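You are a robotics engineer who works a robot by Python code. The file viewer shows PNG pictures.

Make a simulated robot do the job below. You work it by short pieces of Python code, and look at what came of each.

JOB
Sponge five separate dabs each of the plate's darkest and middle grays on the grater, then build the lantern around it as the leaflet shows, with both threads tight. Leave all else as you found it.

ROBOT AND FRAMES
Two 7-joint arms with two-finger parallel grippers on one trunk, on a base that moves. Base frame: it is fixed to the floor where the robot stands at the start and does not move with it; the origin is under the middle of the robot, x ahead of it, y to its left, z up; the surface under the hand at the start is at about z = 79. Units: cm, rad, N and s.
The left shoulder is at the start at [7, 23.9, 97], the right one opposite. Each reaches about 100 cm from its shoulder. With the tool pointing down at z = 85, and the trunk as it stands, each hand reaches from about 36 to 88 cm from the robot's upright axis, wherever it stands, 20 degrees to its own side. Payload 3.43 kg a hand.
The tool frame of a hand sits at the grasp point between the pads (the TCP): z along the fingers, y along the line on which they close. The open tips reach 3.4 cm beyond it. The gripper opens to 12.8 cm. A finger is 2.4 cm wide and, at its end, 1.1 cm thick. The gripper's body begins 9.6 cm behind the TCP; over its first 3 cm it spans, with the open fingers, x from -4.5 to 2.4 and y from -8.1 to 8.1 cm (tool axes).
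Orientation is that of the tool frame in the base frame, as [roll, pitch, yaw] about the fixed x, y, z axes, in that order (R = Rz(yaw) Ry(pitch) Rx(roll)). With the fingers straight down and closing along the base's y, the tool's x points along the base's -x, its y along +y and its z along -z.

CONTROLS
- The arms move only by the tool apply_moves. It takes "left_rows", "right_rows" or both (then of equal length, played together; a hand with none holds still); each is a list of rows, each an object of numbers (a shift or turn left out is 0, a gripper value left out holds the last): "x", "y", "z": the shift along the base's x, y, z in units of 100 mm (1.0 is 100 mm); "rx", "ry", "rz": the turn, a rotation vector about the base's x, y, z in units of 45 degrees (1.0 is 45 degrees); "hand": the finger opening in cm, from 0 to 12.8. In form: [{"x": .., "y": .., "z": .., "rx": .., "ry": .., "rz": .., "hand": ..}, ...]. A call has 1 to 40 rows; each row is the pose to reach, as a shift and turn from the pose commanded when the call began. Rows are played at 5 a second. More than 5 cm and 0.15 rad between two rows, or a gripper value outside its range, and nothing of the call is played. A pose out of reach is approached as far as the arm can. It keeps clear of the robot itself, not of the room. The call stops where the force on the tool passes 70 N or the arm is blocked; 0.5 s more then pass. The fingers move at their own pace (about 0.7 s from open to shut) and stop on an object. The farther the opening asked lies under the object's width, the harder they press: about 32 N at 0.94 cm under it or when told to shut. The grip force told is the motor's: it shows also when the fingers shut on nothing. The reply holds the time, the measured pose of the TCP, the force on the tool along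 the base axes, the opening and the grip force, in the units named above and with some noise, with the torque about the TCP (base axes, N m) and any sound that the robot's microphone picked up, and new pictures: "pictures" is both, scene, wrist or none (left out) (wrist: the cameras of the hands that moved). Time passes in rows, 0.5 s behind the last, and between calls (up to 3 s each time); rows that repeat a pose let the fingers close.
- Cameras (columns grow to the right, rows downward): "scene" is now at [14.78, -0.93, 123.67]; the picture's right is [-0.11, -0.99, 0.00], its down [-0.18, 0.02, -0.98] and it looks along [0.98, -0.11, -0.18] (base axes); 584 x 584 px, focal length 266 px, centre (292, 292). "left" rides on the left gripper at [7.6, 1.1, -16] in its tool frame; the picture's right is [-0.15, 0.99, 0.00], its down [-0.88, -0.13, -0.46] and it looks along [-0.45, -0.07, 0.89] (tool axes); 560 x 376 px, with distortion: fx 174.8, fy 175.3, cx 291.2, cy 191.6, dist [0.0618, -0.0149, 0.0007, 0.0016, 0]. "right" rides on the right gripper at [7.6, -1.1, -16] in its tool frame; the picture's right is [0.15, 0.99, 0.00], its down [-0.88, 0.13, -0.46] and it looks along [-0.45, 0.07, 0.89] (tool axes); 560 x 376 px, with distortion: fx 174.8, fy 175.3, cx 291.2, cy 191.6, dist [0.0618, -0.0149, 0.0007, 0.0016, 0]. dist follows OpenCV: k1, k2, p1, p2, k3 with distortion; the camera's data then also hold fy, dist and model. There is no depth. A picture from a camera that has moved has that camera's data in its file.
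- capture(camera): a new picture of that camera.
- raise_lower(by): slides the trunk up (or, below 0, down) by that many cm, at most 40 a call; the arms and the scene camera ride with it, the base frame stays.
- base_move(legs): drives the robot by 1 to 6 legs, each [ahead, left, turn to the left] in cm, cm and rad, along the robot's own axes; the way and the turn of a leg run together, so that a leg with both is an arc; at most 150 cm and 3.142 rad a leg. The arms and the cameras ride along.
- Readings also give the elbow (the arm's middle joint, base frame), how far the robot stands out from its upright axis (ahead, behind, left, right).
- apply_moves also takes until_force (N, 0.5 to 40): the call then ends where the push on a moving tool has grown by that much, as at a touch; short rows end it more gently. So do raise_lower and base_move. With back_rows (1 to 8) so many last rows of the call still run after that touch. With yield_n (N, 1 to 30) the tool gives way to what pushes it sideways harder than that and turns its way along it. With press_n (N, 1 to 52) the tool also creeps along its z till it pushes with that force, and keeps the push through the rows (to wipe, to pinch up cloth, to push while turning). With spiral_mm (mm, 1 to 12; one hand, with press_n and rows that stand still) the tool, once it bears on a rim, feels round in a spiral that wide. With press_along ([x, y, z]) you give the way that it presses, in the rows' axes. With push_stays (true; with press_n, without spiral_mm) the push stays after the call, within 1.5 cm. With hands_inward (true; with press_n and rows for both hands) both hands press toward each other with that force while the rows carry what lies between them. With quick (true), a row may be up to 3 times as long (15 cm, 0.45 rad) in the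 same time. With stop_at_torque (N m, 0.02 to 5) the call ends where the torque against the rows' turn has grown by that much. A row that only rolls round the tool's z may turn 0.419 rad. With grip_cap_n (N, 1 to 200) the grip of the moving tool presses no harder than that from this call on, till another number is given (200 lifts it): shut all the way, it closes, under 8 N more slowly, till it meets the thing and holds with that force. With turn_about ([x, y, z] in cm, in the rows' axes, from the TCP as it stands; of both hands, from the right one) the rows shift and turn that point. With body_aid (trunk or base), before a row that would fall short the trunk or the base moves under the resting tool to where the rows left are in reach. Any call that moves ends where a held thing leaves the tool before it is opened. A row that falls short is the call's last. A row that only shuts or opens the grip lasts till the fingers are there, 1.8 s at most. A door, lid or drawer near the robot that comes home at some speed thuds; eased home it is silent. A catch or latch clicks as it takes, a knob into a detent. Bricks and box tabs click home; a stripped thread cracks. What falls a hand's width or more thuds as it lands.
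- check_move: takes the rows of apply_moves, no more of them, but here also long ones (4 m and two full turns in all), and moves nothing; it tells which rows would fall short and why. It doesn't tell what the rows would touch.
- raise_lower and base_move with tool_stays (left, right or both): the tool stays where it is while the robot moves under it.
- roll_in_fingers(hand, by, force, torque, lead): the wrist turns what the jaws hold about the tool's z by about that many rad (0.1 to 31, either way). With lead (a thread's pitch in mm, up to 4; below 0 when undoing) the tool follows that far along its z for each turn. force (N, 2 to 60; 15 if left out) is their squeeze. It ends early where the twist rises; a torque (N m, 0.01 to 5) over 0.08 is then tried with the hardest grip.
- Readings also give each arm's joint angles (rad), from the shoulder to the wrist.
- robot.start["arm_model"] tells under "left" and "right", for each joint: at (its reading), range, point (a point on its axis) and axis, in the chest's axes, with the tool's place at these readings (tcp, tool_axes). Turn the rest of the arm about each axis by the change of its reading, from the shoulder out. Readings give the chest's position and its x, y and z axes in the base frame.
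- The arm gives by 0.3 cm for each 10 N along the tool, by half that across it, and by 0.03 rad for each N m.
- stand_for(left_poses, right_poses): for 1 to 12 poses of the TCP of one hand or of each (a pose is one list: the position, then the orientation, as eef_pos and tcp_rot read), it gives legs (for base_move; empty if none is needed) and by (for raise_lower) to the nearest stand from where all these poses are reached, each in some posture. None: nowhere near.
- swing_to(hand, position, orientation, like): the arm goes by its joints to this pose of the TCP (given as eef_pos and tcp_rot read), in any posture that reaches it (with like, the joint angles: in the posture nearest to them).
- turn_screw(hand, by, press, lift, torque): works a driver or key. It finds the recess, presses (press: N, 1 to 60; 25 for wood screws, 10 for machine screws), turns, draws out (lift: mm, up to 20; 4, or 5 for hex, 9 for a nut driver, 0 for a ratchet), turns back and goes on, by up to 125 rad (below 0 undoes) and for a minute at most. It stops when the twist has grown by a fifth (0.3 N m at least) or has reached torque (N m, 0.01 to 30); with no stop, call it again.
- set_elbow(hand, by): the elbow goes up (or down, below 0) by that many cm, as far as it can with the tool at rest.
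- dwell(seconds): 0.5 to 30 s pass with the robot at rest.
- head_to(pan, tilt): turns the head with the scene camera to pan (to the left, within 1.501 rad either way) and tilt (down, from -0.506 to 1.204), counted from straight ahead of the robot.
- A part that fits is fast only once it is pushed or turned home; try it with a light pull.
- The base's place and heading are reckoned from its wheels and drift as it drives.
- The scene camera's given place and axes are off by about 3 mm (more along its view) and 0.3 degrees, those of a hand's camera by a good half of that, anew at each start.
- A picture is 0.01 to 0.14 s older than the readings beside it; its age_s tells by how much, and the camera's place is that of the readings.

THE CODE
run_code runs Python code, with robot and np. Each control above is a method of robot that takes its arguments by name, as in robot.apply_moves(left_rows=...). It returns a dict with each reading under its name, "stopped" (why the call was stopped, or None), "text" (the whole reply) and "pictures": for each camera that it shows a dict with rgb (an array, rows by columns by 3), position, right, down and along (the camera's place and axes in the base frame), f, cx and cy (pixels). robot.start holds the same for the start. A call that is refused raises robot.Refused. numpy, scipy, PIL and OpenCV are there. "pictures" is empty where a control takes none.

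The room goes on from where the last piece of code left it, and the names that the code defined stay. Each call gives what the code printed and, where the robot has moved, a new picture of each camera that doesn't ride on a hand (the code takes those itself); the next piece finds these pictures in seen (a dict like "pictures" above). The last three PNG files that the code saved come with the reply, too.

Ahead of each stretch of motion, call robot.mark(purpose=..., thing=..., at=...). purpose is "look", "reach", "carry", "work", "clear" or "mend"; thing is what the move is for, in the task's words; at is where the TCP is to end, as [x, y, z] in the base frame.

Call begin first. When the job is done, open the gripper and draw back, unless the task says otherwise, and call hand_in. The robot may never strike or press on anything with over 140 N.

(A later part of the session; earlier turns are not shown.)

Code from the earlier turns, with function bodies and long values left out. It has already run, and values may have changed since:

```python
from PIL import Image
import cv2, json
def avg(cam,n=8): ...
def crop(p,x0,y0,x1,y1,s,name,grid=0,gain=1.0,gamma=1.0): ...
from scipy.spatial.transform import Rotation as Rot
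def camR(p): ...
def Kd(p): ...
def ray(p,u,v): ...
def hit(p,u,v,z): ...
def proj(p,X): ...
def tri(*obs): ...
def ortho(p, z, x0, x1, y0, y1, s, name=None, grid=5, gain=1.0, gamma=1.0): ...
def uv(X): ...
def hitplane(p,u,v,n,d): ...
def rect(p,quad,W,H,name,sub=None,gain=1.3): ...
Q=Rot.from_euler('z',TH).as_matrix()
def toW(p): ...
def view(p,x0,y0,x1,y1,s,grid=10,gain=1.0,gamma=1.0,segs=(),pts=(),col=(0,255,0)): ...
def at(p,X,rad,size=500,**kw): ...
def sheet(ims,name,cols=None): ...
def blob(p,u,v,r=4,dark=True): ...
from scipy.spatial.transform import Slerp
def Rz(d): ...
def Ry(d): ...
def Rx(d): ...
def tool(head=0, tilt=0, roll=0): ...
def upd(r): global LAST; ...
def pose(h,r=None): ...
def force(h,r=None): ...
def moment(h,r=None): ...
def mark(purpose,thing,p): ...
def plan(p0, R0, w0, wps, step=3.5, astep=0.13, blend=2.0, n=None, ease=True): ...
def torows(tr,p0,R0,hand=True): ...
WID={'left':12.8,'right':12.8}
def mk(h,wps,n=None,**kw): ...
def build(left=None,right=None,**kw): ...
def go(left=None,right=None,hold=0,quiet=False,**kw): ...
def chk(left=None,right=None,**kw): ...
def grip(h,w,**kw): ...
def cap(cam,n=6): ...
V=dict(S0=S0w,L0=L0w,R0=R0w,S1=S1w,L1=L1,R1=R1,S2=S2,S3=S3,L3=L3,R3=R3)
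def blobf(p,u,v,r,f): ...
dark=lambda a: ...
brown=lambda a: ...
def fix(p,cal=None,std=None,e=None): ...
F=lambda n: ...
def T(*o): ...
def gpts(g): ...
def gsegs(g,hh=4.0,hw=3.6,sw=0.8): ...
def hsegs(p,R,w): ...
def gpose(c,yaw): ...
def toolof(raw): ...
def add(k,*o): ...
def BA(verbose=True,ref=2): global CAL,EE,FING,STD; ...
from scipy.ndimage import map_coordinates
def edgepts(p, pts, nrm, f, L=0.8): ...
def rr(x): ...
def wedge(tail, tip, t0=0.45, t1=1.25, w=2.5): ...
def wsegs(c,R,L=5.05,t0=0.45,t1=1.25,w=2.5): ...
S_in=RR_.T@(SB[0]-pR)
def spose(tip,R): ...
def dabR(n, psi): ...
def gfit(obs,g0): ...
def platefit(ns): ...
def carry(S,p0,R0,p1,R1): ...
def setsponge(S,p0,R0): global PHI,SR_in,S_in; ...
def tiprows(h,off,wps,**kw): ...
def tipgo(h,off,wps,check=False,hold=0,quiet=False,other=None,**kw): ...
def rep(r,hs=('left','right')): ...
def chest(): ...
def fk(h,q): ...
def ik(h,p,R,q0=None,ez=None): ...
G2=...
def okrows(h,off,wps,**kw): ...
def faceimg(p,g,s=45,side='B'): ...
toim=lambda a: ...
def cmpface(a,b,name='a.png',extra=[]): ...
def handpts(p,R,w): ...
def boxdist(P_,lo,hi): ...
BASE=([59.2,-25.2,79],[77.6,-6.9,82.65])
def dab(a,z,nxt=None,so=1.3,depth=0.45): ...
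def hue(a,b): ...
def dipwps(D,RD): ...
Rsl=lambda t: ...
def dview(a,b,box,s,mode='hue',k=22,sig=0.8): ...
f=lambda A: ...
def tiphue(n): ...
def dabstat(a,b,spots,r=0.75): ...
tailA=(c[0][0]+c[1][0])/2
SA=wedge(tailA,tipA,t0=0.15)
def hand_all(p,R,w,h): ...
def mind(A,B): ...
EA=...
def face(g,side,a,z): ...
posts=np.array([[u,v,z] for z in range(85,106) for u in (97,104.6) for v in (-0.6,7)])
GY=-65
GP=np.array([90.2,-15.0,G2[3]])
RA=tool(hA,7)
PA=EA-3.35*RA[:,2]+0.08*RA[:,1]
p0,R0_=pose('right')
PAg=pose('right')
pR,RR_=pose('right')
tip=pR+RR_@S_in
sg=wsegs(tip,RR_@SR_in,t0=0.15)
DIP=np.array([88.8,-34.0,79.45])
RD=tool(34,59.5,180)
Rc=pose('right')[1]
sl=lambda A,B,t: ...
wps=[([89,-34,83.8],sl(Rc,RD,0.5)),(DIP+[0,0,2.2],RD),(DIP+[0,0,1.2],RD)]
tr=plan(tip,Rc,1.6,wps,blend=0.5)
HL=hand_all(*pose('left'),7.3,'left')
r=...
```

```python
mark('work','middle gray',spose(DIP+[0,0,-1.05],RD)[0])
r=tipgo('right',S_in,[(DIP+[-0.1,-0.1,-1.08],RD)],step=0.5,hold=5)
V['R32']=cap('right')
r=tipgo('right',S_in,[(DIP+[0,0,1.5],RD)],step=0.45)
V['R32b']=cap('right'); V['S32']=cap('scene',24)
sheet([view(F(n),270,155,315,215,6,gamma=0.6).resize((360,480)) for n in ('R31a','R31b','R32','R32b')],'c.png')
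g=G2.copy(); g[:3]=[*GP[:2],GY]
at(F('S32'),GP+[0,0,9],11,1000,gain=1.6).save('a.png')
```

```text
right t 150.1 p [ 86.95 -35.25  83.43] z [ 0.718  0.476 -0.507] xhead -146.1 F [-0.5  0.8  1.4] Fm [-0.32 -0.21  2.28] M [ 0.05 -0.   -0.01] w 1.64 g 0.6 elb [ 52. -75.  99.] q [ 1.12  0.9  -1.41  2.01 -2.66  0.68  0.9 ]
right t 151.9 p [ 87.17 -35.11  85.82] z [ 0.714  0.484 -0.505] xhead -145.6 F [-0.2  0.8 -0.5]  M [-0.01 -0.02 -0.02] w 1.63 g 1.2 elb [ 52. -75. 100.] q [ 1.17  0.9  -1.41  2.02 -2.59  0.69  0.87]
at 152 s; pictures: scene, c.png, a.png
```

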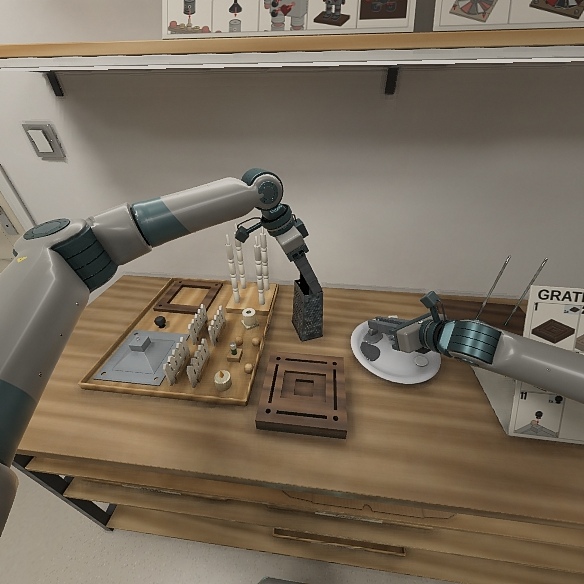

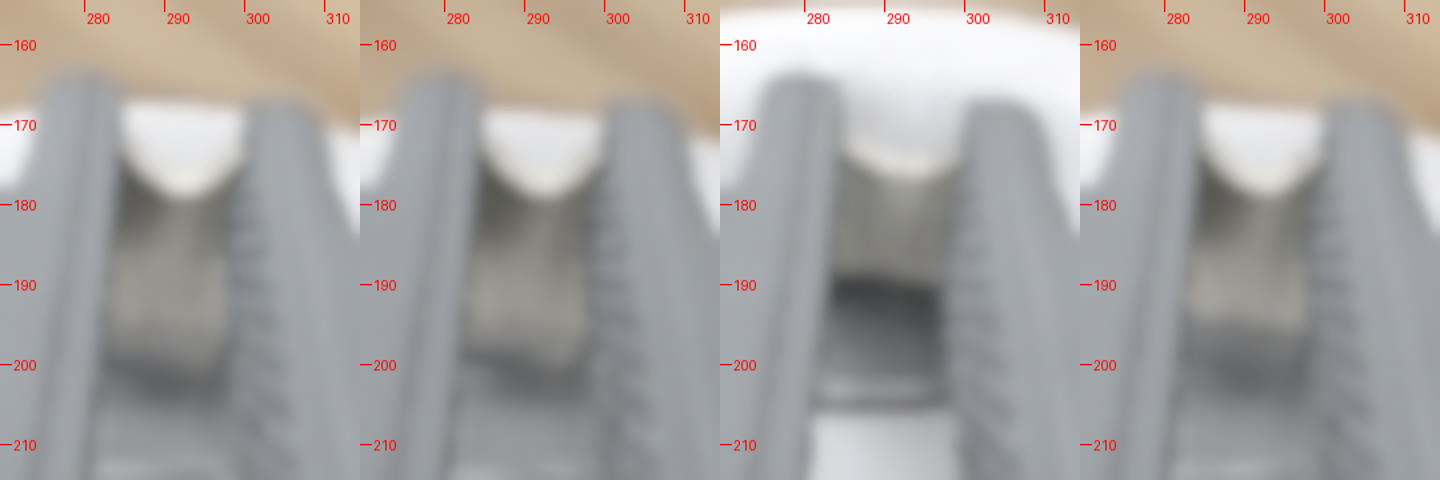

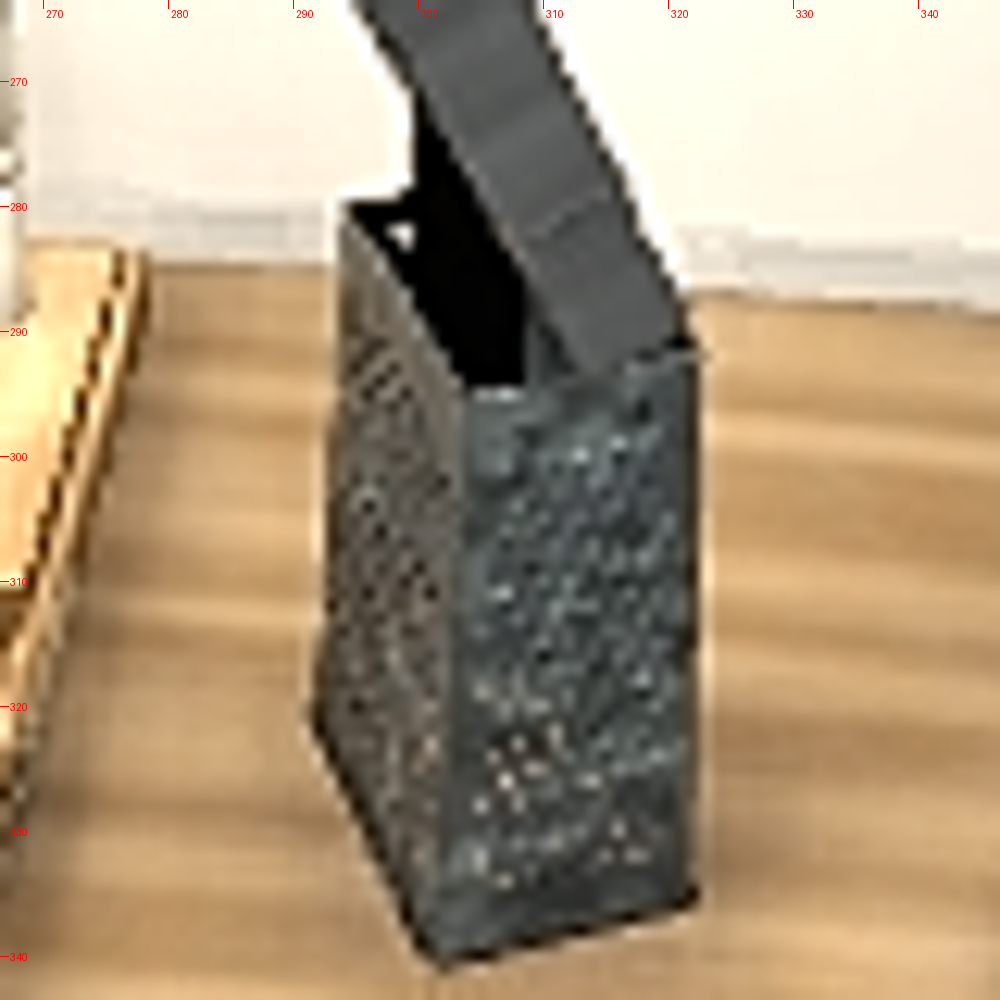

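```python
G3=gfit([('S32','FRb',301.5,341.5),('S32','BRb',322.6,335.8),('S32','FLb',291,321),('S32','FRt',303.7,294.5),('S32','BRt',322.5,291.3),('S32','FLt',293.7,279.8)],g); print(G3)
def gcloud(g):
    return np.array([face(g,s,a*((g[5] if s!='R' else g[6])*(1-z/15.3)+(g[7] if s!='R' else g[8])*z/15.3)/2,z)[0] for s in 'BFR' for a in np.linspace(-1,1,9) for z in np.linspace(0,15.3,16)])
SP=[(-1.4,12.3),(0.9,9.9),(-1.7,7.6),(0.9,5.2),(-1.8,3.0)]
X,n=face(G3,'R',*SP[0]); Rb=dabR(n,30)
def dab(a,z,nxt=None,so=1.3,depth=0.4):
    X,n=face(G3,'R',a,z)
    r=tipgo('right',S_in,[(X-depth*n,Rb)],step=0.6,hold=2,quiet=True)
    print('dab',a,z,'F.n %.2f'%((Q.T@np.array(r['right_mean force']))@n),r['stopped'])
    if nxt is not None:
        r=tipgo('right',S_in,[(X+so*n,Rb),(face(G3,'R',*nxt)[0]+so*n,Rb)],step=1.4,blend=0.25,quiet=True)
    return r
wps=[([86,-32,85],Rsl(0.2)),([81.5,-24,89],Rsl(0.75)),(X+2.6*n+[0,0,-0.5],Rb),(X+1.2*n,Rb)]
pR,RR_=pose('right'); tr=plan(pR+RR_@S_in,RR_,1.6,wps,blend=0.8); HL=hand_all(*pose('left'),7.3,'left')
d1=min(mind(HL,hand_all(*spose(p,R),1.6,'right')) for p,R,w in tr); d2=min(mind(gcloud(G3),hand_all(*spose(p,R),1.6,'right')) for p,R,w in tr)
print(d1,d2,[(mind(HL,hand_all(*spose(face(G3,'R',*s)[0]-0.4*n,Rb),1.6,'right')),round(float(boxdist(hand_all(*spose(face(G3,'R',*s)[0]+1.3*n,Rb),1.6,'right'),*BASE)),1)) for s in SP])
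def cmp3(a,b):
    A,B=faceimg(F(a),G3,side='R'),faceimg(F(b),G3,side='R'); sheet([toim(A*2),toim(B*2),toim(128+4*cv2.GaussianBlur(B-A,(0,0),8))],'a.png')
if okrows('right',S_in,wps,blend=0.8) and d1>1.8 and d2>1.5:
    mark('work','middle-gray dabs on the grater',spose(X,Rb)[0])
    r=tipgo('right',S_in,wps,blend=0.8)
    dab(*SP[0],SP[1]); dab(*SP[1],SP[2]); dab(*SP[2],SP[3])
    V['S33']=cap('scene',16); V['R33']=cap('right'); cmp3('S32','S33')
```

```text
rms 0.47087846484713225
[ 90.252 -14.958 -63.59   79.09   15.336   9.136   6.53    7.543   4.656]
3.0 3.5 [(1.4, 7.9), (3.0, 6.5), (2.9, 4.1), (2.9, 3.5), (3.3, 1.6)]
right t 158.2 p [ 81.24 -19.15  93.61] z [ 0.205  0.59  -0.781] xhead 11.2 F [-0.1 -0.4 -0.2]  M [-0.01 -0.01  0.  ] w 1.63 g 0.7 elb [ 63. -63. 105.] q [ 1.38  0.55 -1.28  1.85 -1.7   1.12 -2.19]
dab -1.4 12.3 F.n 0.90 None
dab 0.9 9.9 F.n 1.03 None
dab -1.7 7.6 F.n 0.95 None
at 168 s; pictures: scene, a.png
```

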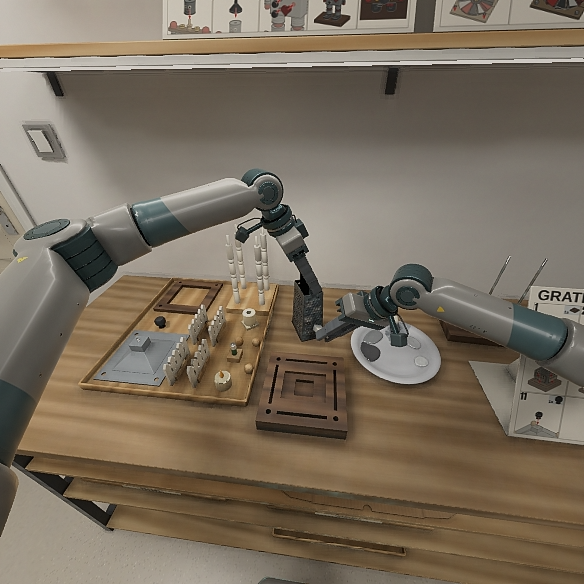

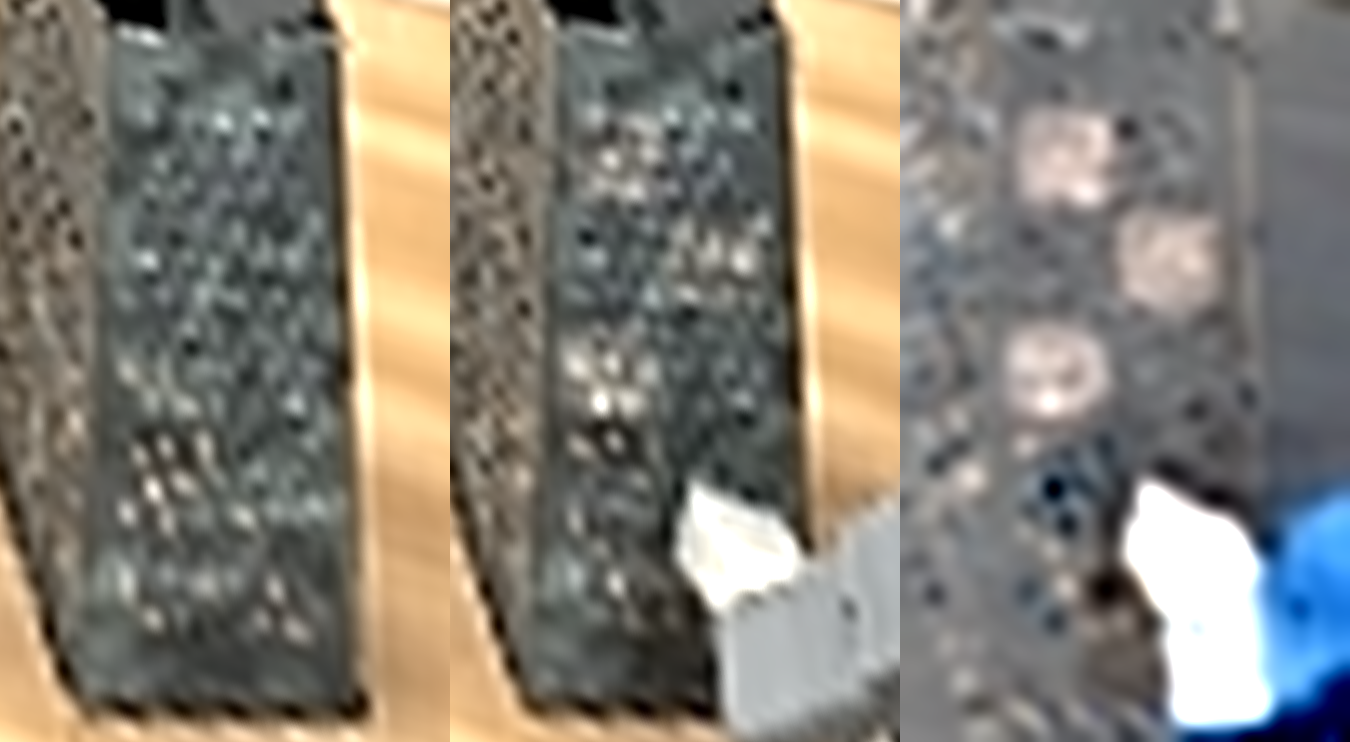

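```python
sheet([view(F(n),270,155,315,215,8,gamma=0.8) for n in ('R30','R31b','R32b','R33')],'c.png')
```

```text
at 168 s; pictures: c.png
```

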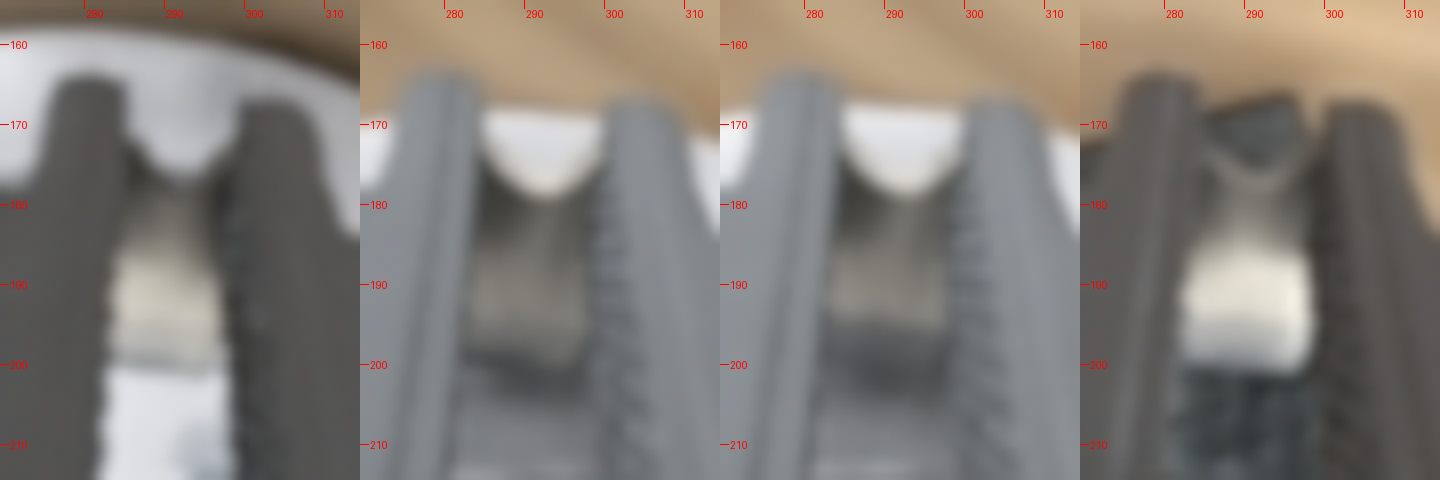

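```python
dab(*SP[3],SP[4])
V['S34']=cap('scene',16); V['R34']=cap('right'); cmp3('S32','S34')
sheet([view(F(n),270,155,315,215,8,gamma=0.8) for n in ('R30','R33','R34')],'c.png')
```

```text
dab 0.9 5.2 F.n 1.39 None
at 171 s; pictures: scene, a.png, c.png
```

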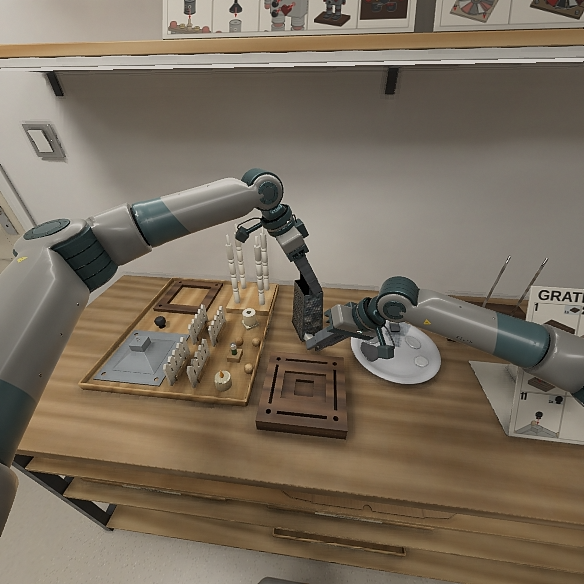

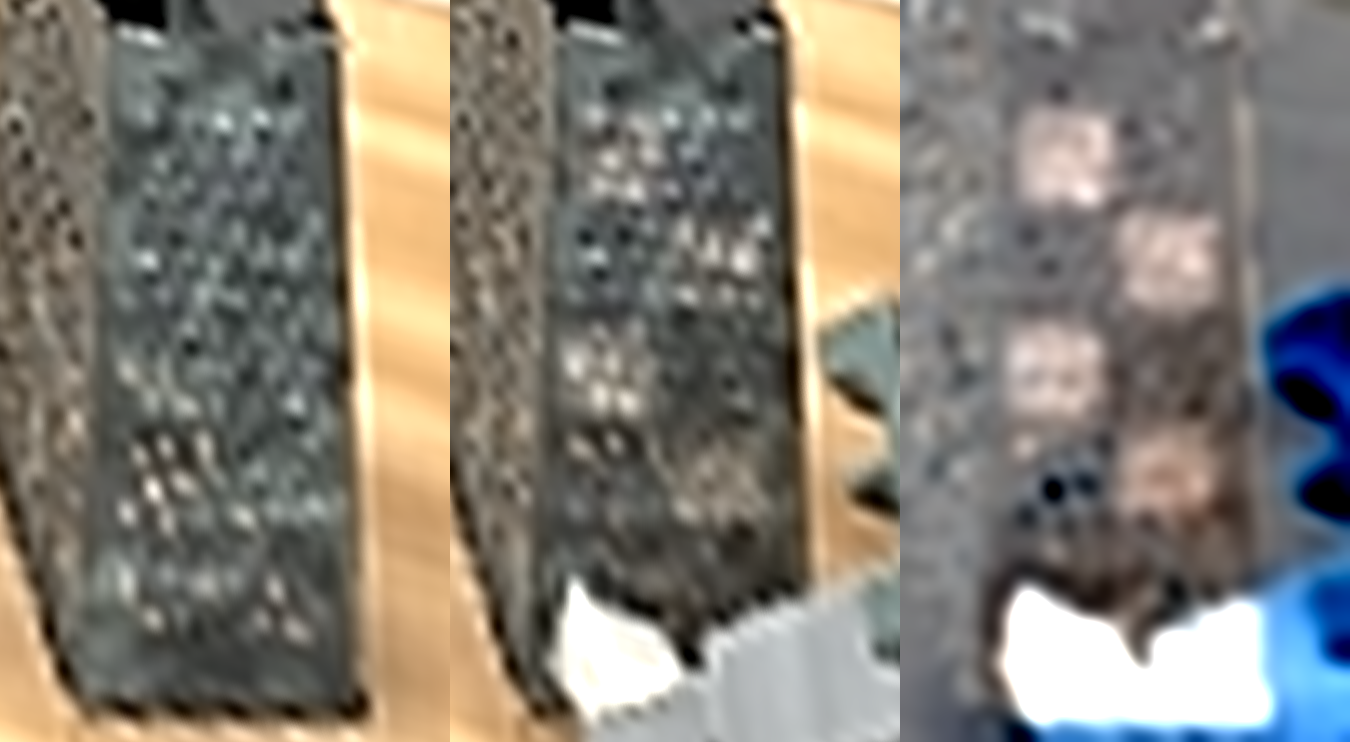

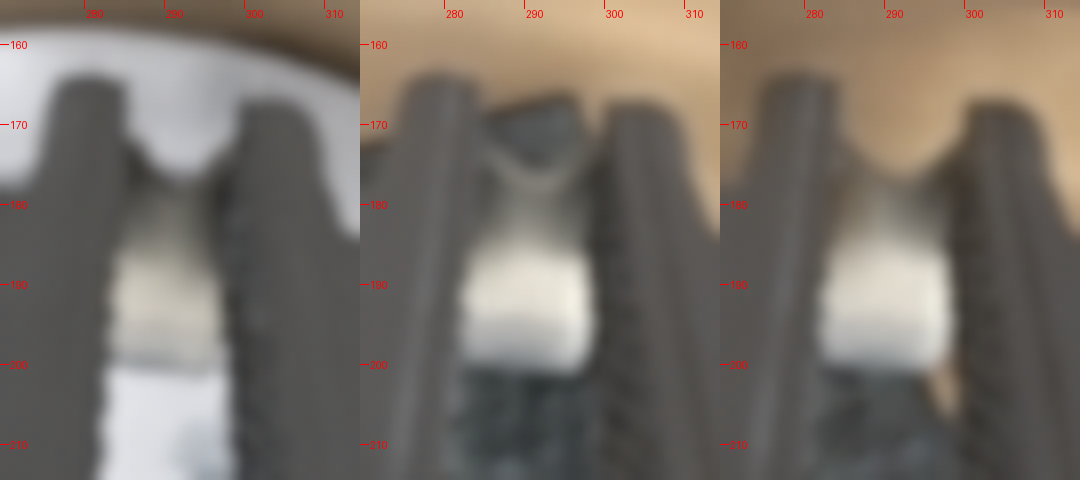

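```python
SP[4]=(-1.85,2.65)
dab(*SP[4])
X,n=face(G3,'R',*SP[4])
Rback=Rz(8)@PAg[1]; tailpt=np.r_[tailA[:2],0]
Pback=Rz(8)@(PAg[0]-tailpt)+tailpt+[-1.0,0.55,0.3]
Rs2=lambda t:sl(Rb,Rback,t)
wps=[(X+1.2*n,Rb),(X+1.7*n+[0,-0.8,2.5],Rb),([83,-25,86.5],Rs2(0.12)),([85,-31,86.5],Rs2(0.35))]
pR,RR_=pose('right'); tr=plan(pR+RR_@S_in,RR_,1.6,wps,blend=0.3,step=2.5)
print(min(mind(HL,hand_all(*spose(p,R),1.6,'right')) for p,R,w in tr),min(mind(gcloud(G3),hand_all(*spose(p,R),1.6,'right')) for p,R,w in tr),min(boxdist(hand_all(*spose(p,R),1.6,'right'),*BASE) for p,R,w in tr))
if okrows('right',S_in,wps,blend=0.3,step=2.5):
    mark('carry','middle-gray sponge',spose(*wps[-1])[0])
    r=tipgo('right',S_in,wps,blend=0.3,step=2.5)
    V['S35']=cap('scene',20); cmp3('S32','S35')
```

```text
dab -1.85 2.65 F.n 0.86 None
4.3 2.8 1.6484605606607914
right t 176.4 p [ 80.9  -30.43  89.82] z [ 0.357  0.292 -0.887] xhead -37.4 F [ 0.2 -0.1  0.8]  M [0.01 0.03 0.01] w 1.63 g 0.8 elb [ 60. -68. 104.] q [ 1.35  0.68 -1.28  2.01 -1.94  1.38 -1.23]
at 176 s; pictures: scene, a.png
```

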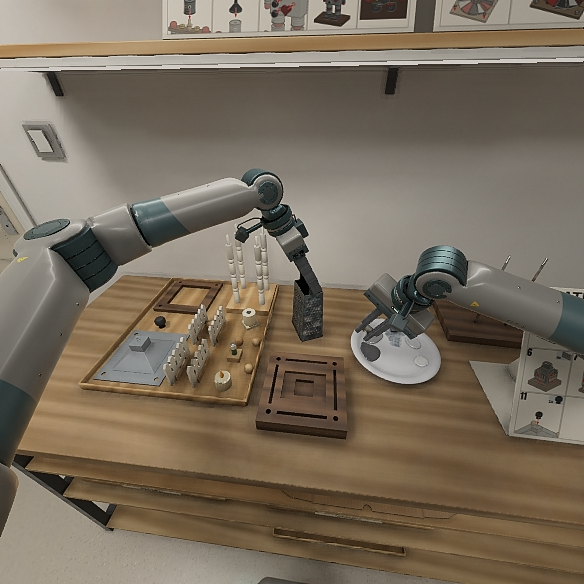

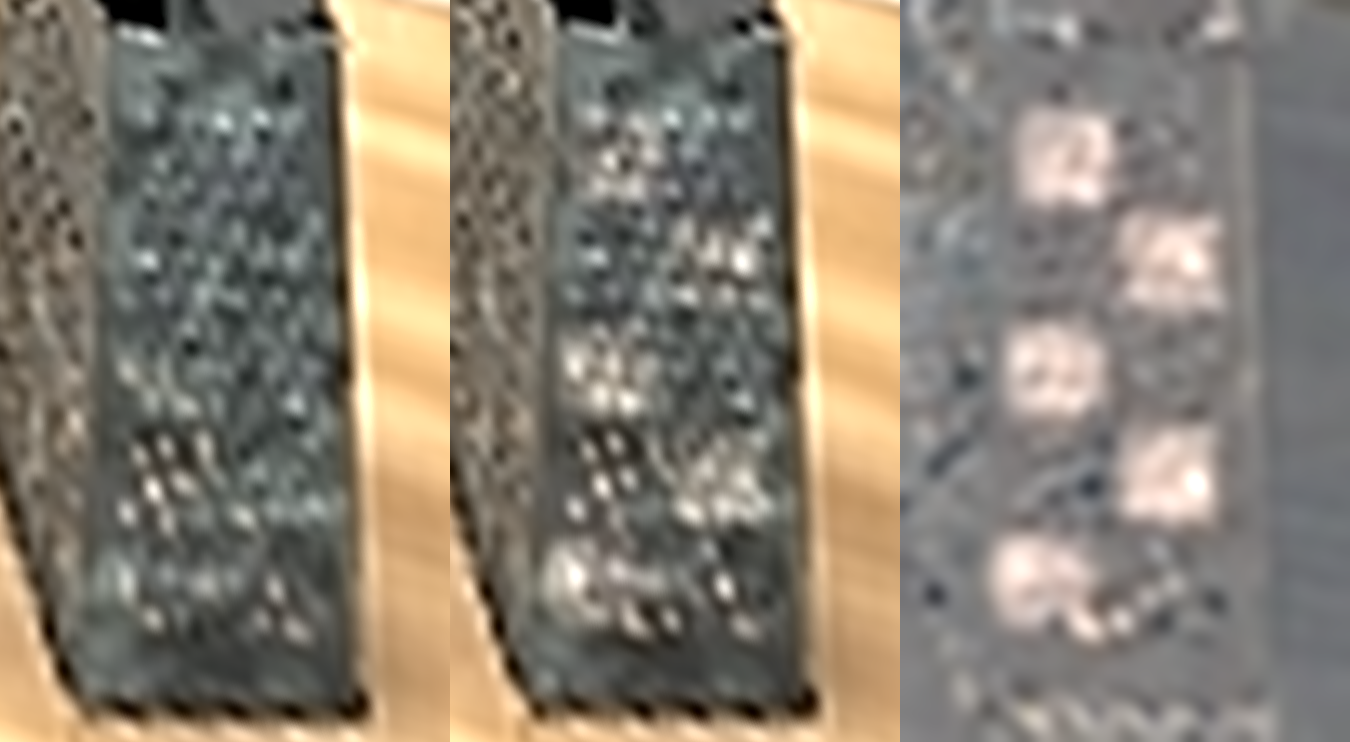

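```python
def samp(n,X,r=0.35):
    p=F(n); g=np.array([X+np.array([a,b,0.35*a]) for a in np.linspace(-r,r,5) for b in np.linspace(-1.6*r,1.6*r,7)]); q=proj(p,g)
    return np.array([map_coordinates(p['rgb'][...,c],[q[:,1],q[:,0]],order=1).mean() for c in range(3)])
for n,X in [('S1',[91.5,-40.8,80.95]),('S3',[91.5,-40.8,80.95]),('S4',[91.5,-40.8,80.95]),('S5',[91.5,-40.8,80.95]),('S6',[91.5,-40.8,80.95]),('S8',[92.1,-40.45,80.9]),('S9',[92.1,-40.45,80.9]),('S28',[91.8,-40.5,80.9]),('S29',[91.8,-40.5,80.9]),('S30',[91.8,-40.5,80.9])]:
    t=samp(n,np.array(X)); w=samp(n,np.array([80,-40,79.3])); d=samp(n,np.array([82.6,-33,79.4])); bl=samp(n,np.array([87.5,-40,79.3]))
    print(n,'tip',t.round(1),'tip/plate',(t/w).round(3),'hue %.3f'%np.log(t[2]/w[2]*w[0]/t[0]),'dark/plate',(d/w).round(3),'blot',(bl/w).round(3))
sheet([at(F(n),[92.5,-40.6,81],4,300,gain=1.8) for n in ('S3','S5','S8','S28','S29','S30')],'b.png')
def ratio(a,b,g,side,sp,r=0.8):
    A,B=faceimg(F(a),g,side=side),faceimg(F(b),g,side=side); s=45
    ii,jj=np.mgrid[0:A.shape[0],0:A.shape[1]]; aa=jj/s-5; zz=16-ii/s
    hole=cv2.dilate(((A[...,0]-A[...,2]>7)|(B[...,0]-B[...,2]>14)|(A.mean(2)<25)|(B.mean(2)<22)).astype(np.uint8),np.ones((13,13)))>0 if side=='B' else np.zeros(A.shape[:2],bool)
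    m=(np.maximum(abs(aa-sp[0]),abs(zz-sp[1]))<r)&~hole
    return (B[m].mean(0)/A[m].mean(0)).round(3),A[m].mean(0).round(1),B[m].mean(0).round(1),int(m.sum())
for sp in [(-1.3,12.5),(1.0,10.2),(-1.5,7.8),(1.0,5.4),(-1.9,3.0),(1.2,7.8),(-1.4,10.2)]: print('mid',sp,ratio('S32','S35',G3,'R',sp))
for b in ('S20','S24','S27'):
    for sp in [(2.35,13.4),(2.5,8.1),(2.4,3.1),(-2.2,13.2),(-2.2,5.8),(0,13.4),(0,8),(0,3)]: print(b,sp,ratio('S14',b,G2,'B',sp))
```

```text
S1 tip [79.9 82.5 83.9] tip/plate [0.438 0.456 0.469] hue 0.068 dark/plate [0.46  0.457 0.462] blot [0.78  0.811 0.832]
S3 tip [79.5 82.1 83.6] tip/plate [0.437 0.454 0.467] hue 0.066 dark/plate [0.469 0.467 0.475] blot [0.761 0.786 0.81 ]
S4 tip [66.9 69.1 70.1] tip/plate [0.397 0.413 0.423] hue 0.061 dark/plate [0.438 0.437 0.443] blot [0.714 0.737 0.754]
S5 tip [64.9 66.8 67.7] tip/plate [0.396 0.409 0.417] hue 0.053 dark/plate [0.433 0.431 0.436] blot [0.725 0.747 0.763]
S6 tip [64.8 67.1 67.8] tip/plate [0.393 0.409 0.416] hue 0.057 dark/plate [0.433 0.433 0.439] blot [0.712 0.738 0.752]
S8 tip [65.3 67.5 68.5] tip/plate [0.396 0.412 0.42 ] hue 0.059 dark/plate [0.432 0.431 0.438] blot [0.716 0.743 0.758]
S9 tip [66.1 68.4 69.3] tip/plate [0.395 0.41  0.419] hue 0.058 dark/plate [0.434 0.434 0.441] blot [0.721 0.745 0.764]
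S28 tip [70.3 71.4 71.9] tip/plate [0.411 0.42  0.426] hue 0.036 dark/plate [0.427 0.428 0.435] blot [0.711 0.735 0.753]
S29 tip [61.4 62.1 62.6] tip/plate [0.38  0.386 0.392] hue 0.030 dark/plate [0.458 0.453 0.456] blot [0.709 0.732 0.746]
S30 tip [60.  60.8 61.2] tip/plate [0.372 0.378 0.383] hue 0.029 dark/plate [0.461 0.456 0.459] blot [0.711 0.733 0.748]
mid (-1.3, 12.5) (array([1.581, 1.422, 1.386], dtype=float32), array([45.2, 49. , 47.8], dtype=float32), array([71.5, 69.7, 66.2], dtype=float32), 5184)
mid (1.0, 10.2) (array([1.577, 1.411, 1.365], dtype=float32), array([45. , 48.9, 47.6], dtype=float32), array([70.9, 69. , 65. ], dtype=float32), 5256)
mid (-1.5, 7.8) (array([1.467, 1.354, 1.33 ], dtype=float32), array([55.8, 58.1, 54.9], dtype=float32), array([81.8, 78.6, 73. ], dtype=float32), 5256)
mid (1.0, 5.4) (array([1.587, 1.436, 1.401], dtype=float32), array([51.2, 54.7, 52.1], dtype=float32), array([81.2, 78.6, 73. ], dtype=float32), 5256)
mid (-1.9, 3.0) (array([1.422, 1.32 , 1.302], dtype=float32), array([58.3, 59.8, 56.7], dtype=float32), array([82.9, 78.9, 73.8], dtype=float32), 5112)
mid (1.2, 7.8) (array([1.007, 0.991, 0.981], dtype=float32), array([47.3, 50.4, 49.4], dtype=float32), array([47.6, 50. , 48.5], dtype=float32), 5256)
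mid (-1.4, 10.2) (array([0.99 , 0.971, 0.973], dtype=float32), array([48.3, 51.8, 50.8], dtype=float32), array([47.8, 50.3, 49.4], dtype=float32), 5112)
S20 (2.35, 13.4) (array([0.994, 0.931, 0.915], dtype=float32), array([55.5, 60.3, 58.7], dtype=float32), array([55.2, 56.1, 53.7], dtype=float32), 4347)
S20 (2.5, 8.1) (array([0.972, 0.922, 0.902], dtype=float32), array([44.5, 47.2, 46.1], dtype=float32), array([43.3, 43.5, 41.6], dtype=float32), 4260)
S20 (2.4, 3.1) (array([0.98 , 0.934, 0.912], dtype=float32), array([49.4, 50.3, 48.9], dtype=float32), array([48.4, 47. , 44.6], dtype=float32), 3663)
S20 (-2.2, 13.2) (array([0.974, 0.978, 0.978], dtype=float32), array([48.2, 51.9, 50.1], dtype=float32), array([47. , 50.8, 49. ], dtype=float32), 3885)
S20 (-2.2, 5.8) (array([0.994, 1.008, 1.01 ], dtype=float32), array([44.8, 45.7, 43.7], dtype=float32), array([44.5, 46.1, 44.2], dtype=float32), 2738)
S20 (0, 13.4) (array([0.995, 1.   , 1.005], dtype=float32), array([50.9, 55. , 53.1], dtype=float32), array([50.7, 55. , 53.4], dtype=float32), 4503)
S20 (0, 8) (array([0.973, 0.976, 0.978], dtype=float32), array([50.7, 53.5, 51.6], dtype=float32), array([49.3, 52.2, 50.4], dtype=float32), 3623)
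S20 (0, 3) (array([0.991, 0.981, 0.987], dtype=float32), array([49.2, 51.3, 48. ], dtype=float32), array([48.8, 50.3, 47.4], dtype=float32), 3445)
S24 (2.35, 13.4) (array([1.   , 0.932, 0.915], dtype=float32), array([55.5, 60.3, 58.6], dtype=float32), array([55.5, 56.1, 53.6], dtype=float32), 4372)
S24 (2.5, 8.1) (array([0.971, 0.907, 0.887], dtype=float32), array([44.5, 47.2, 46.1], dtype=float32), array([43.2, 42.8, 40.9], dtype=float32), 4133)
S24 (2.4, 3.1) (array([0.976, 0.921, 0.892], dtype=float32), array([49.4, 50.2, 48.9], dtype=float32), array([48.2, 46.2, 43.6], dtype=float32), 3698)
S24 (-2.2, 13.2) (array([0.964, 0.956, 0.951], dtype=float32), array([48.3, 52. , 50.1], dtype=float32), array([46.5, 49.7, 47.7], dtype=float32), 3861)
S24 (-2.2, 5.8) (array([0.98 , 0.979, 0.971], dtype=float32), array([44.8, 45.8, 43.8], dtype=float32), array([43.9, 44.8, 42.5], dtype=float32), 2698)
S24 (0, 13.4) (array([1.001, 0.994, 0.994], dtype=float32), array([50.9, 55. , 53.1], dtype=float32), array([51. , 54.6, 52.8], dtype=float32), 4519)
S24 (0, 8) (array([0.979, 0.969, 0.969], dtype=float32), array([50.7, 53.6, 51.6], dtype=float32), array([49.7, 51.9, 50. ], dtype=float32), 3645)
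S24 (0, 3) (array([0.984, 0.965, 0.964], dtype=float32), array([49.2, 51.3, 48. ], dtype=float32), array([48.4, 49.5, 46.3], dtype=float32), 3427)
S27 (2.35, 13.4) (array([1.009, 0.938, 0.92 ], dtype=float32), array([55.5, 60.3, 58.6], dtype=float32), array([56. , 56.5, 53.9], dtype=float32), 4370)
S27 (2.5, 8.1) (array([0.989, 0.926, 0.902], dtype=float32), array([44.6, 47.2, 46.2], dtype=float32), array([44.1, 43.7, 41.7], dtype=float32), 4179)
S27 (2.4, 3.1) (array([0.963, 0.909, 0.88 ], dtype=float32), array([49.5, 50.3, 49. ], dtype=float32), array([47.6, 45.7, 43.1], dtype=float32), 3655)
S27 (-2.2, 13.2) (array([0.963, 0.863, 0.826], dtype=float32), array([48.3, 52. , 50.2], dtype=float32), array([46.5, 44.9, 41.4], dtype=float32), 3850)
S27 (-2.2, 5.8) (array([0.975, 0.891, 0.847], dtype=float32), array([44.8, 45.7, 43.7], dtype=float32), array([43.6, 40.7, 37. ], dtype=float32), 2807)
S27 (0, 13.4) (array([1.003, 0.992, 0.992], dtype=float32), array([50.9, 55. , 53.1], dtype=float32), array([51.1, 54.5, 52.7], dtype=float32), 4529)
S27 (0, 8) (array([1.006, 0.994, 0.992], dtype=float32), array([50.7, 53.6, 51.6], dtype=float32), array([51. , 53.2, 51.2], dtype=float32), 3585)
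S27 (0, 3) (array([0.985, 0.964, 0.958], dtype=float32), array([49.2, 51.3, 48. ], dtype=float32), array([48.5, 49.5, 46. ], dtype=float32), 3423)
at 176 s; pictures: b.png
```

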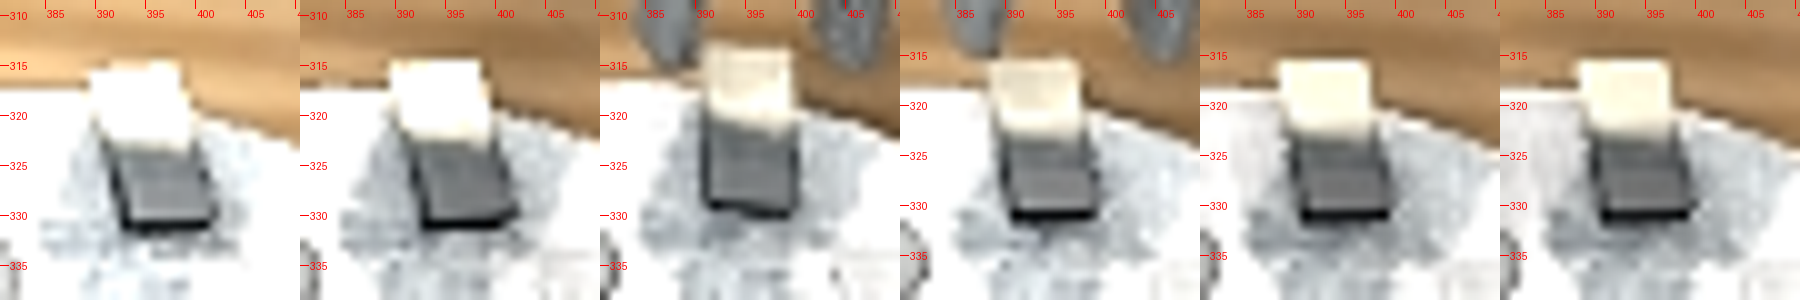

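```python
rw=[([88,-32,88.5],sl(pose('right')[1],Rback,0.65)),(Pback+[0,0,2.5],Rback),(Pback+[0,0,0.8],Rback)]
tr=plan(*pose('right'),1.6,rw,blend=0.8)
d1=min(mind(HL,hand_all(p,R,1.6,'right')) for p,R,w in tr); d2=min(mind(gcloud(G3),hand_all(p,R,1.6,'right')) for p,R,w in tr); print(d1,d2,min((p+R@S_in)[2] for p,R,w in tr))
b=build(right=rw+[(Pback,Rback)],blend=0.8); t=robot.check_move(**b)['text']; print(t)
def putback(Pb,Rb_,name):
    p0,R0_=pose('right')
    tr=[(Pb+[0,0,z],Rb_,w) for z,w in [(0.4,1.6),(0.1,1.6),(0,1.6),(0,2.1),(0,2.6),(0,3.2),(0.3,3.6),(1.5,3.8),(3,4)]]
    mark('clear',name,Pb+[0,0,3])
    r=upd(robot.apply_moves(right_rows=torows(tr,p0,R0_))); rep(r,'right'); WID['right']=4
if 'every row' in t and min(d1,d2)>2:
    mark('carry','middle-gray sponge',Pback)
    r=go(right=rw,blend=0.8)
    putback(Pback,Rback,'middle-gray sponge')
    V['R36']=cap('right'); V['S36']=cap('scene'); platefit(['S36','R36'])
    sheet([at(F('R36'),[91,-37,81],8,700),at(F('S36'),[91,-37,81],8,700),at(F('R28'),[93.3,-40.3,81],4,700,gamma=1.2),at(F('S28'),[93.3,-40.3,81],4.5,700,gain=1.3)],'a.png',2)
```

```text
3.4 4.0 81.61015851049748
every row is in reach
right t 180.1 p [ 91.81 -30.49  85.52] z [-0.084 -0.096 -0.992] xhead -128.4 F [-0.  -0.1  0.1]  M [ 0.03  0.   -0.01] w 1.63 g 1.0 elb [ 67. -50. 107.] q [ 1.45  0.23 -1.36  1.04 -1.78  1.79 -0.11]
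right t 187.3 p [ 91.76 -30.54  87.63] z [-0.087 -0.09  -0.992] xhead -128.7 F [ 0.4  0.  -0.9]  M [-0.01  0.01  0.03] w 3.98 g 0.1 elb [ 67. -50. 108.] q [ 1.48  0.23 -1.35  1.04 -1.76  1.81 -0.11]
plate [ 84.378 -38.663  80.628  -0.007  -0.003] 0.047150910416364766
at 187 s; pictures: scene, a.png
```

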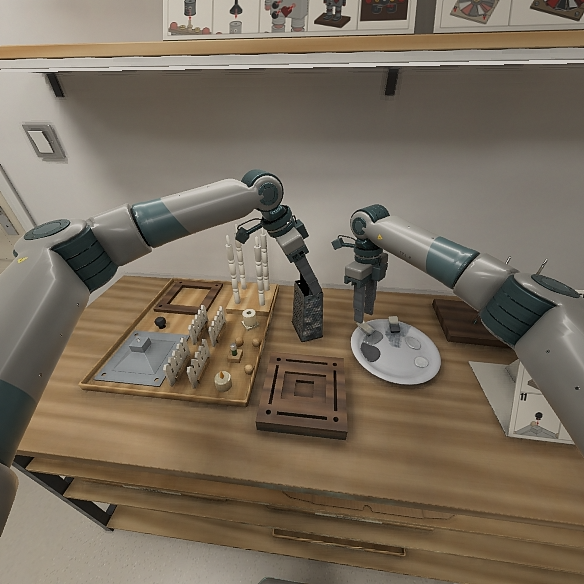

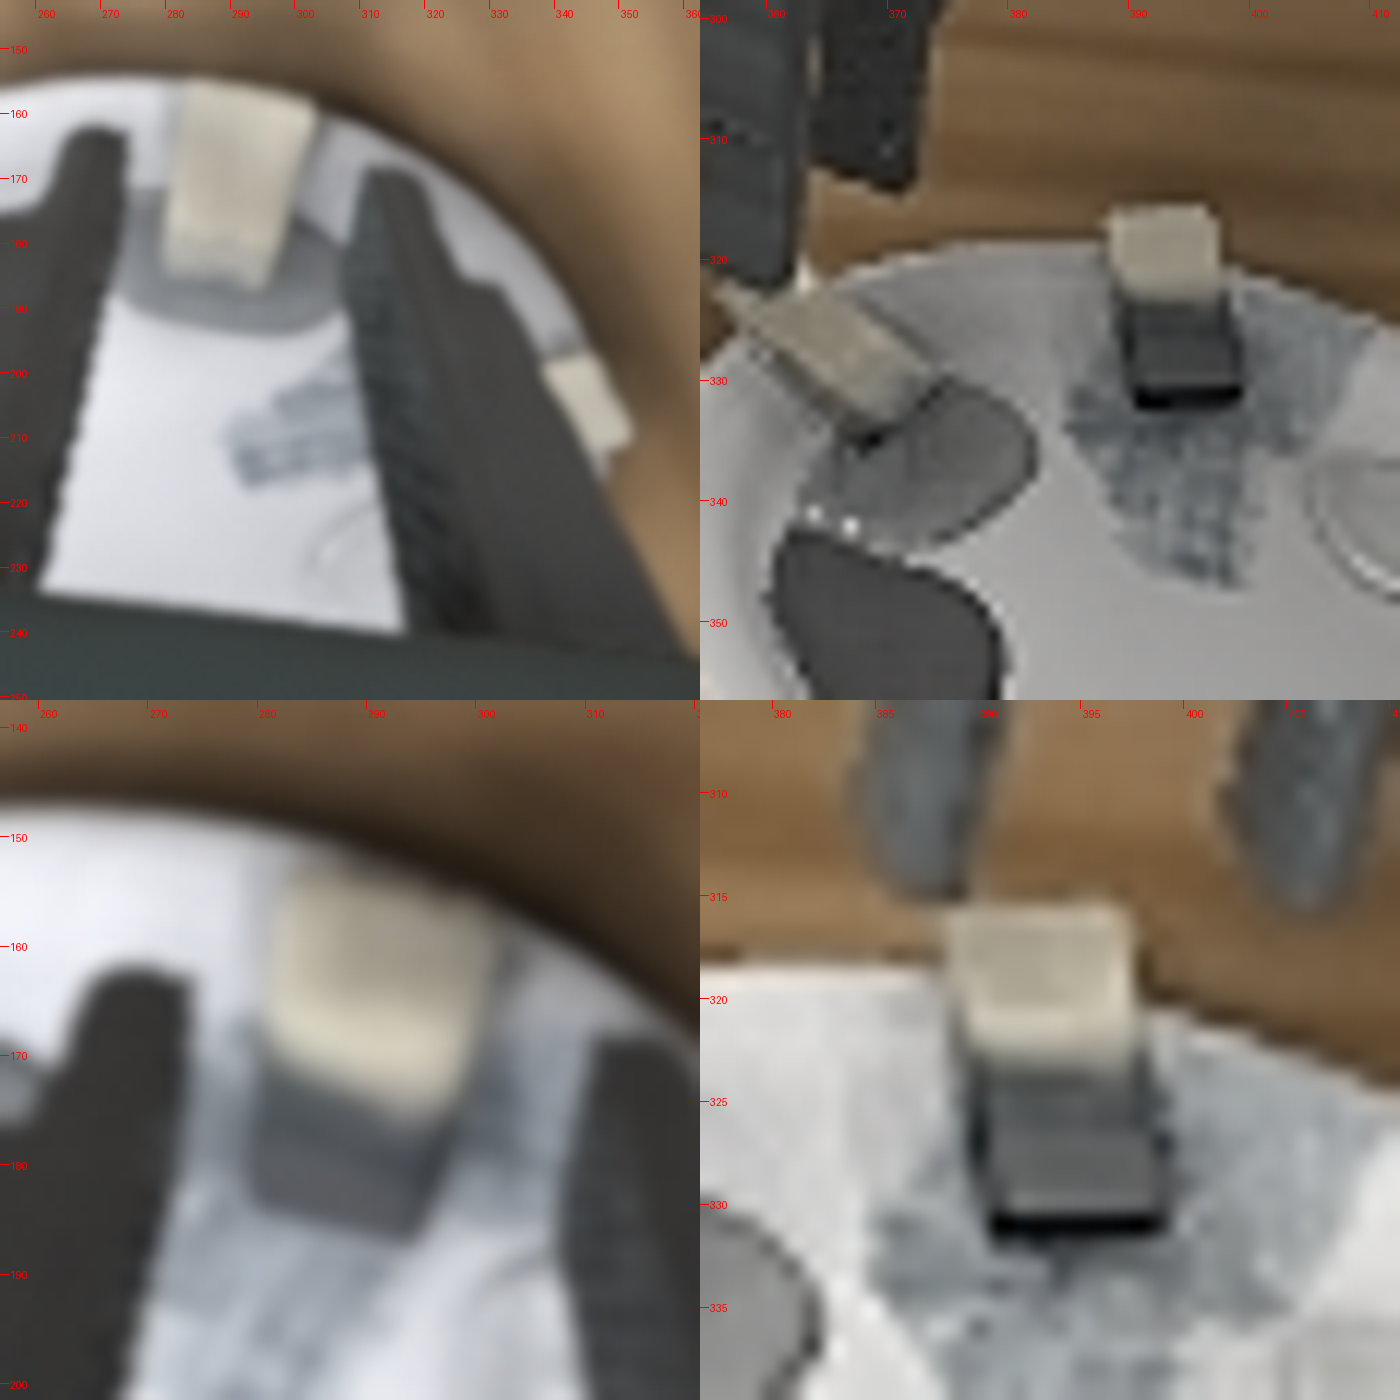

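```python
c=[T(('R28',283.5,152),('S28',388.3,315.8)),T(('R28',302.3,156.8),('S28',397.3,315.3)),T(('R28',278.7,183),('S28',390.3,330.3)),T(('R28',294.7,187.3),('S28',399.3,330))]
print(c)
tailB=(c[0][0]+c[1][0])/2; tipB=(c[2][0]+c[3][0])/2
SB=wedge(tailB,tipB,t0=0.15); d=tipB-tailB; hB=np.degrees(np.arctan2(d[1],d[0])); print(hB,tailB,tipB)
RB=tool(hB,5); EB=np.r_[tailB[:2]+1.4*d[:2]/np.linalg.norm(d[:2]),80.9]; PB=EB-3.35*RB[:,2]
pL,RL=pose('left'); G_in=RL.T@(np.array([G3[0],G3[1],G3[3]])-pL); GR_in=RL.T@Rz(-65.0)
GY=-160; GP=np.array([87.0,-16.2,G3[3]])
lw=[gpose([G3[0],G3[1],G3[3]+1.8],-68),gpose([88.3,-15.8,G3[3]+2.0],-115),gpose(GP+[0,0,1.6],GY+3),gpose(GP+[0,0,0.3],GY),gpose(GP+[0,0,-0.05],GY)]
rw=[(PB+[-0.5,2,3.8],tool(hB+12,5),4),(PB+[0,0,2.3],RB,3.8)]
b=build(left=lw,right=rw,step=2.5,astep=0.12,blend=0.5); n_=len(b['left_rows'])
tl=plan(*pose('left'),7.3,lw,n=n_,step=2.5,astep=0.12,blend=0.5); tr=plan(*pose('right'),4,rw,n=n_,step=2.5,astep=0.12,blend=0.5)
dm=[mind(hand_all(*a[:2],7.3,'left'),hand_all(*c[:2],4,'right')) for a,c in zip(tl,tr)]; dp=[mind(hand_all(*a[:2],7.3,'left'),posts) for a in tl]
t=robot.check_move(**b)['text']; print(t,min(dm),min(dp),ik('right',PB,RB))
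if 'every row' in t and min(dm)>3 and min(dp)>2.5:
    mark('mend','dark sponge',rw[-1][0])
    r=go(left=lw,right=rw,step=2.5,astep=0.12,blend=0.5,hold=2)
    V['R37']=cap('right'); V['S37']=cap('scene',24)
    g=G2.copy(); g[:3]=[*GP[:2],GY]
    sg=wsegs(*SB,t0=0.15)
    sheet([at(F('R37'),tailB*.5+tipB*.5,4.5,600,segs=sg,gamma=1.0),at(F('S37'),tailB*.5+tipB*.5,6,600,segs=sg),at(F('S37'),GP+[0,0,9],12,600,gain=1.6,segs=gsegs(g,3.7))],'a.png')
    at(F('S37'),GP+[0,0,9],11,1000,gain=1.6).save('b.png')
```

```text
[(array([ 95.81, -39.07,  81.61]), [[-0.2, -0.1], [0.1, 0.0]]), (array([ 95.86, -41.48,  82.02]), [[0.4, 0.2], [-0.2, -0.0]]), (array([ 90.82, -39.17,  80.45]), [[-1.2, -0.6], [0.7, 0.1]]), (array([ 90.86, -41.54,  80.83]), [[-0.9, -0.5], [0.6, 0.0]])]
-179.08242832858573 [ 95.835 -40.275  81.815] [ 90.84  -40.355  80.64 ]
every row is in reach 4.4 4.1 (array([ 1.41,  0.34, -1.29,  0.92, -1.78,  1.73,  0.53]), array([ 66., -55., 106.]), array([ 97., -40., 108.]), np.float64(0.0))
left t 192.9 p [ 87.36 -15.95  98.31] z [-0.405 -0.144 -0.903] xhead -160.4 F [ 2.  -0.5  7.4] Fm [ 1.62 -0.37  7.64] M [-0.04  0.1   0.05] w 7.31 g 32.0 elb [ 68.   5. 115.] q [ 1.64  0.09 -1.39  0.74  1.88 -1.97 -2.04]
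right t 192.9 p [ 94.92 -40.33  86.6 ] z [-0.09   0.001 -0.996] xhead -178.9 F [-0.9  0.2 -0.5] Fm [0.2  0.11 0.08] M [ 0.01  0.01 -0.03] w 3.82 g 0.2 elb [ 66. -55. 107.] q [ 1.45  0.35 -1.29  0.94 -1.76  1.77  0.55]
at 193 s; pictures: scene, a.png, b.png
```

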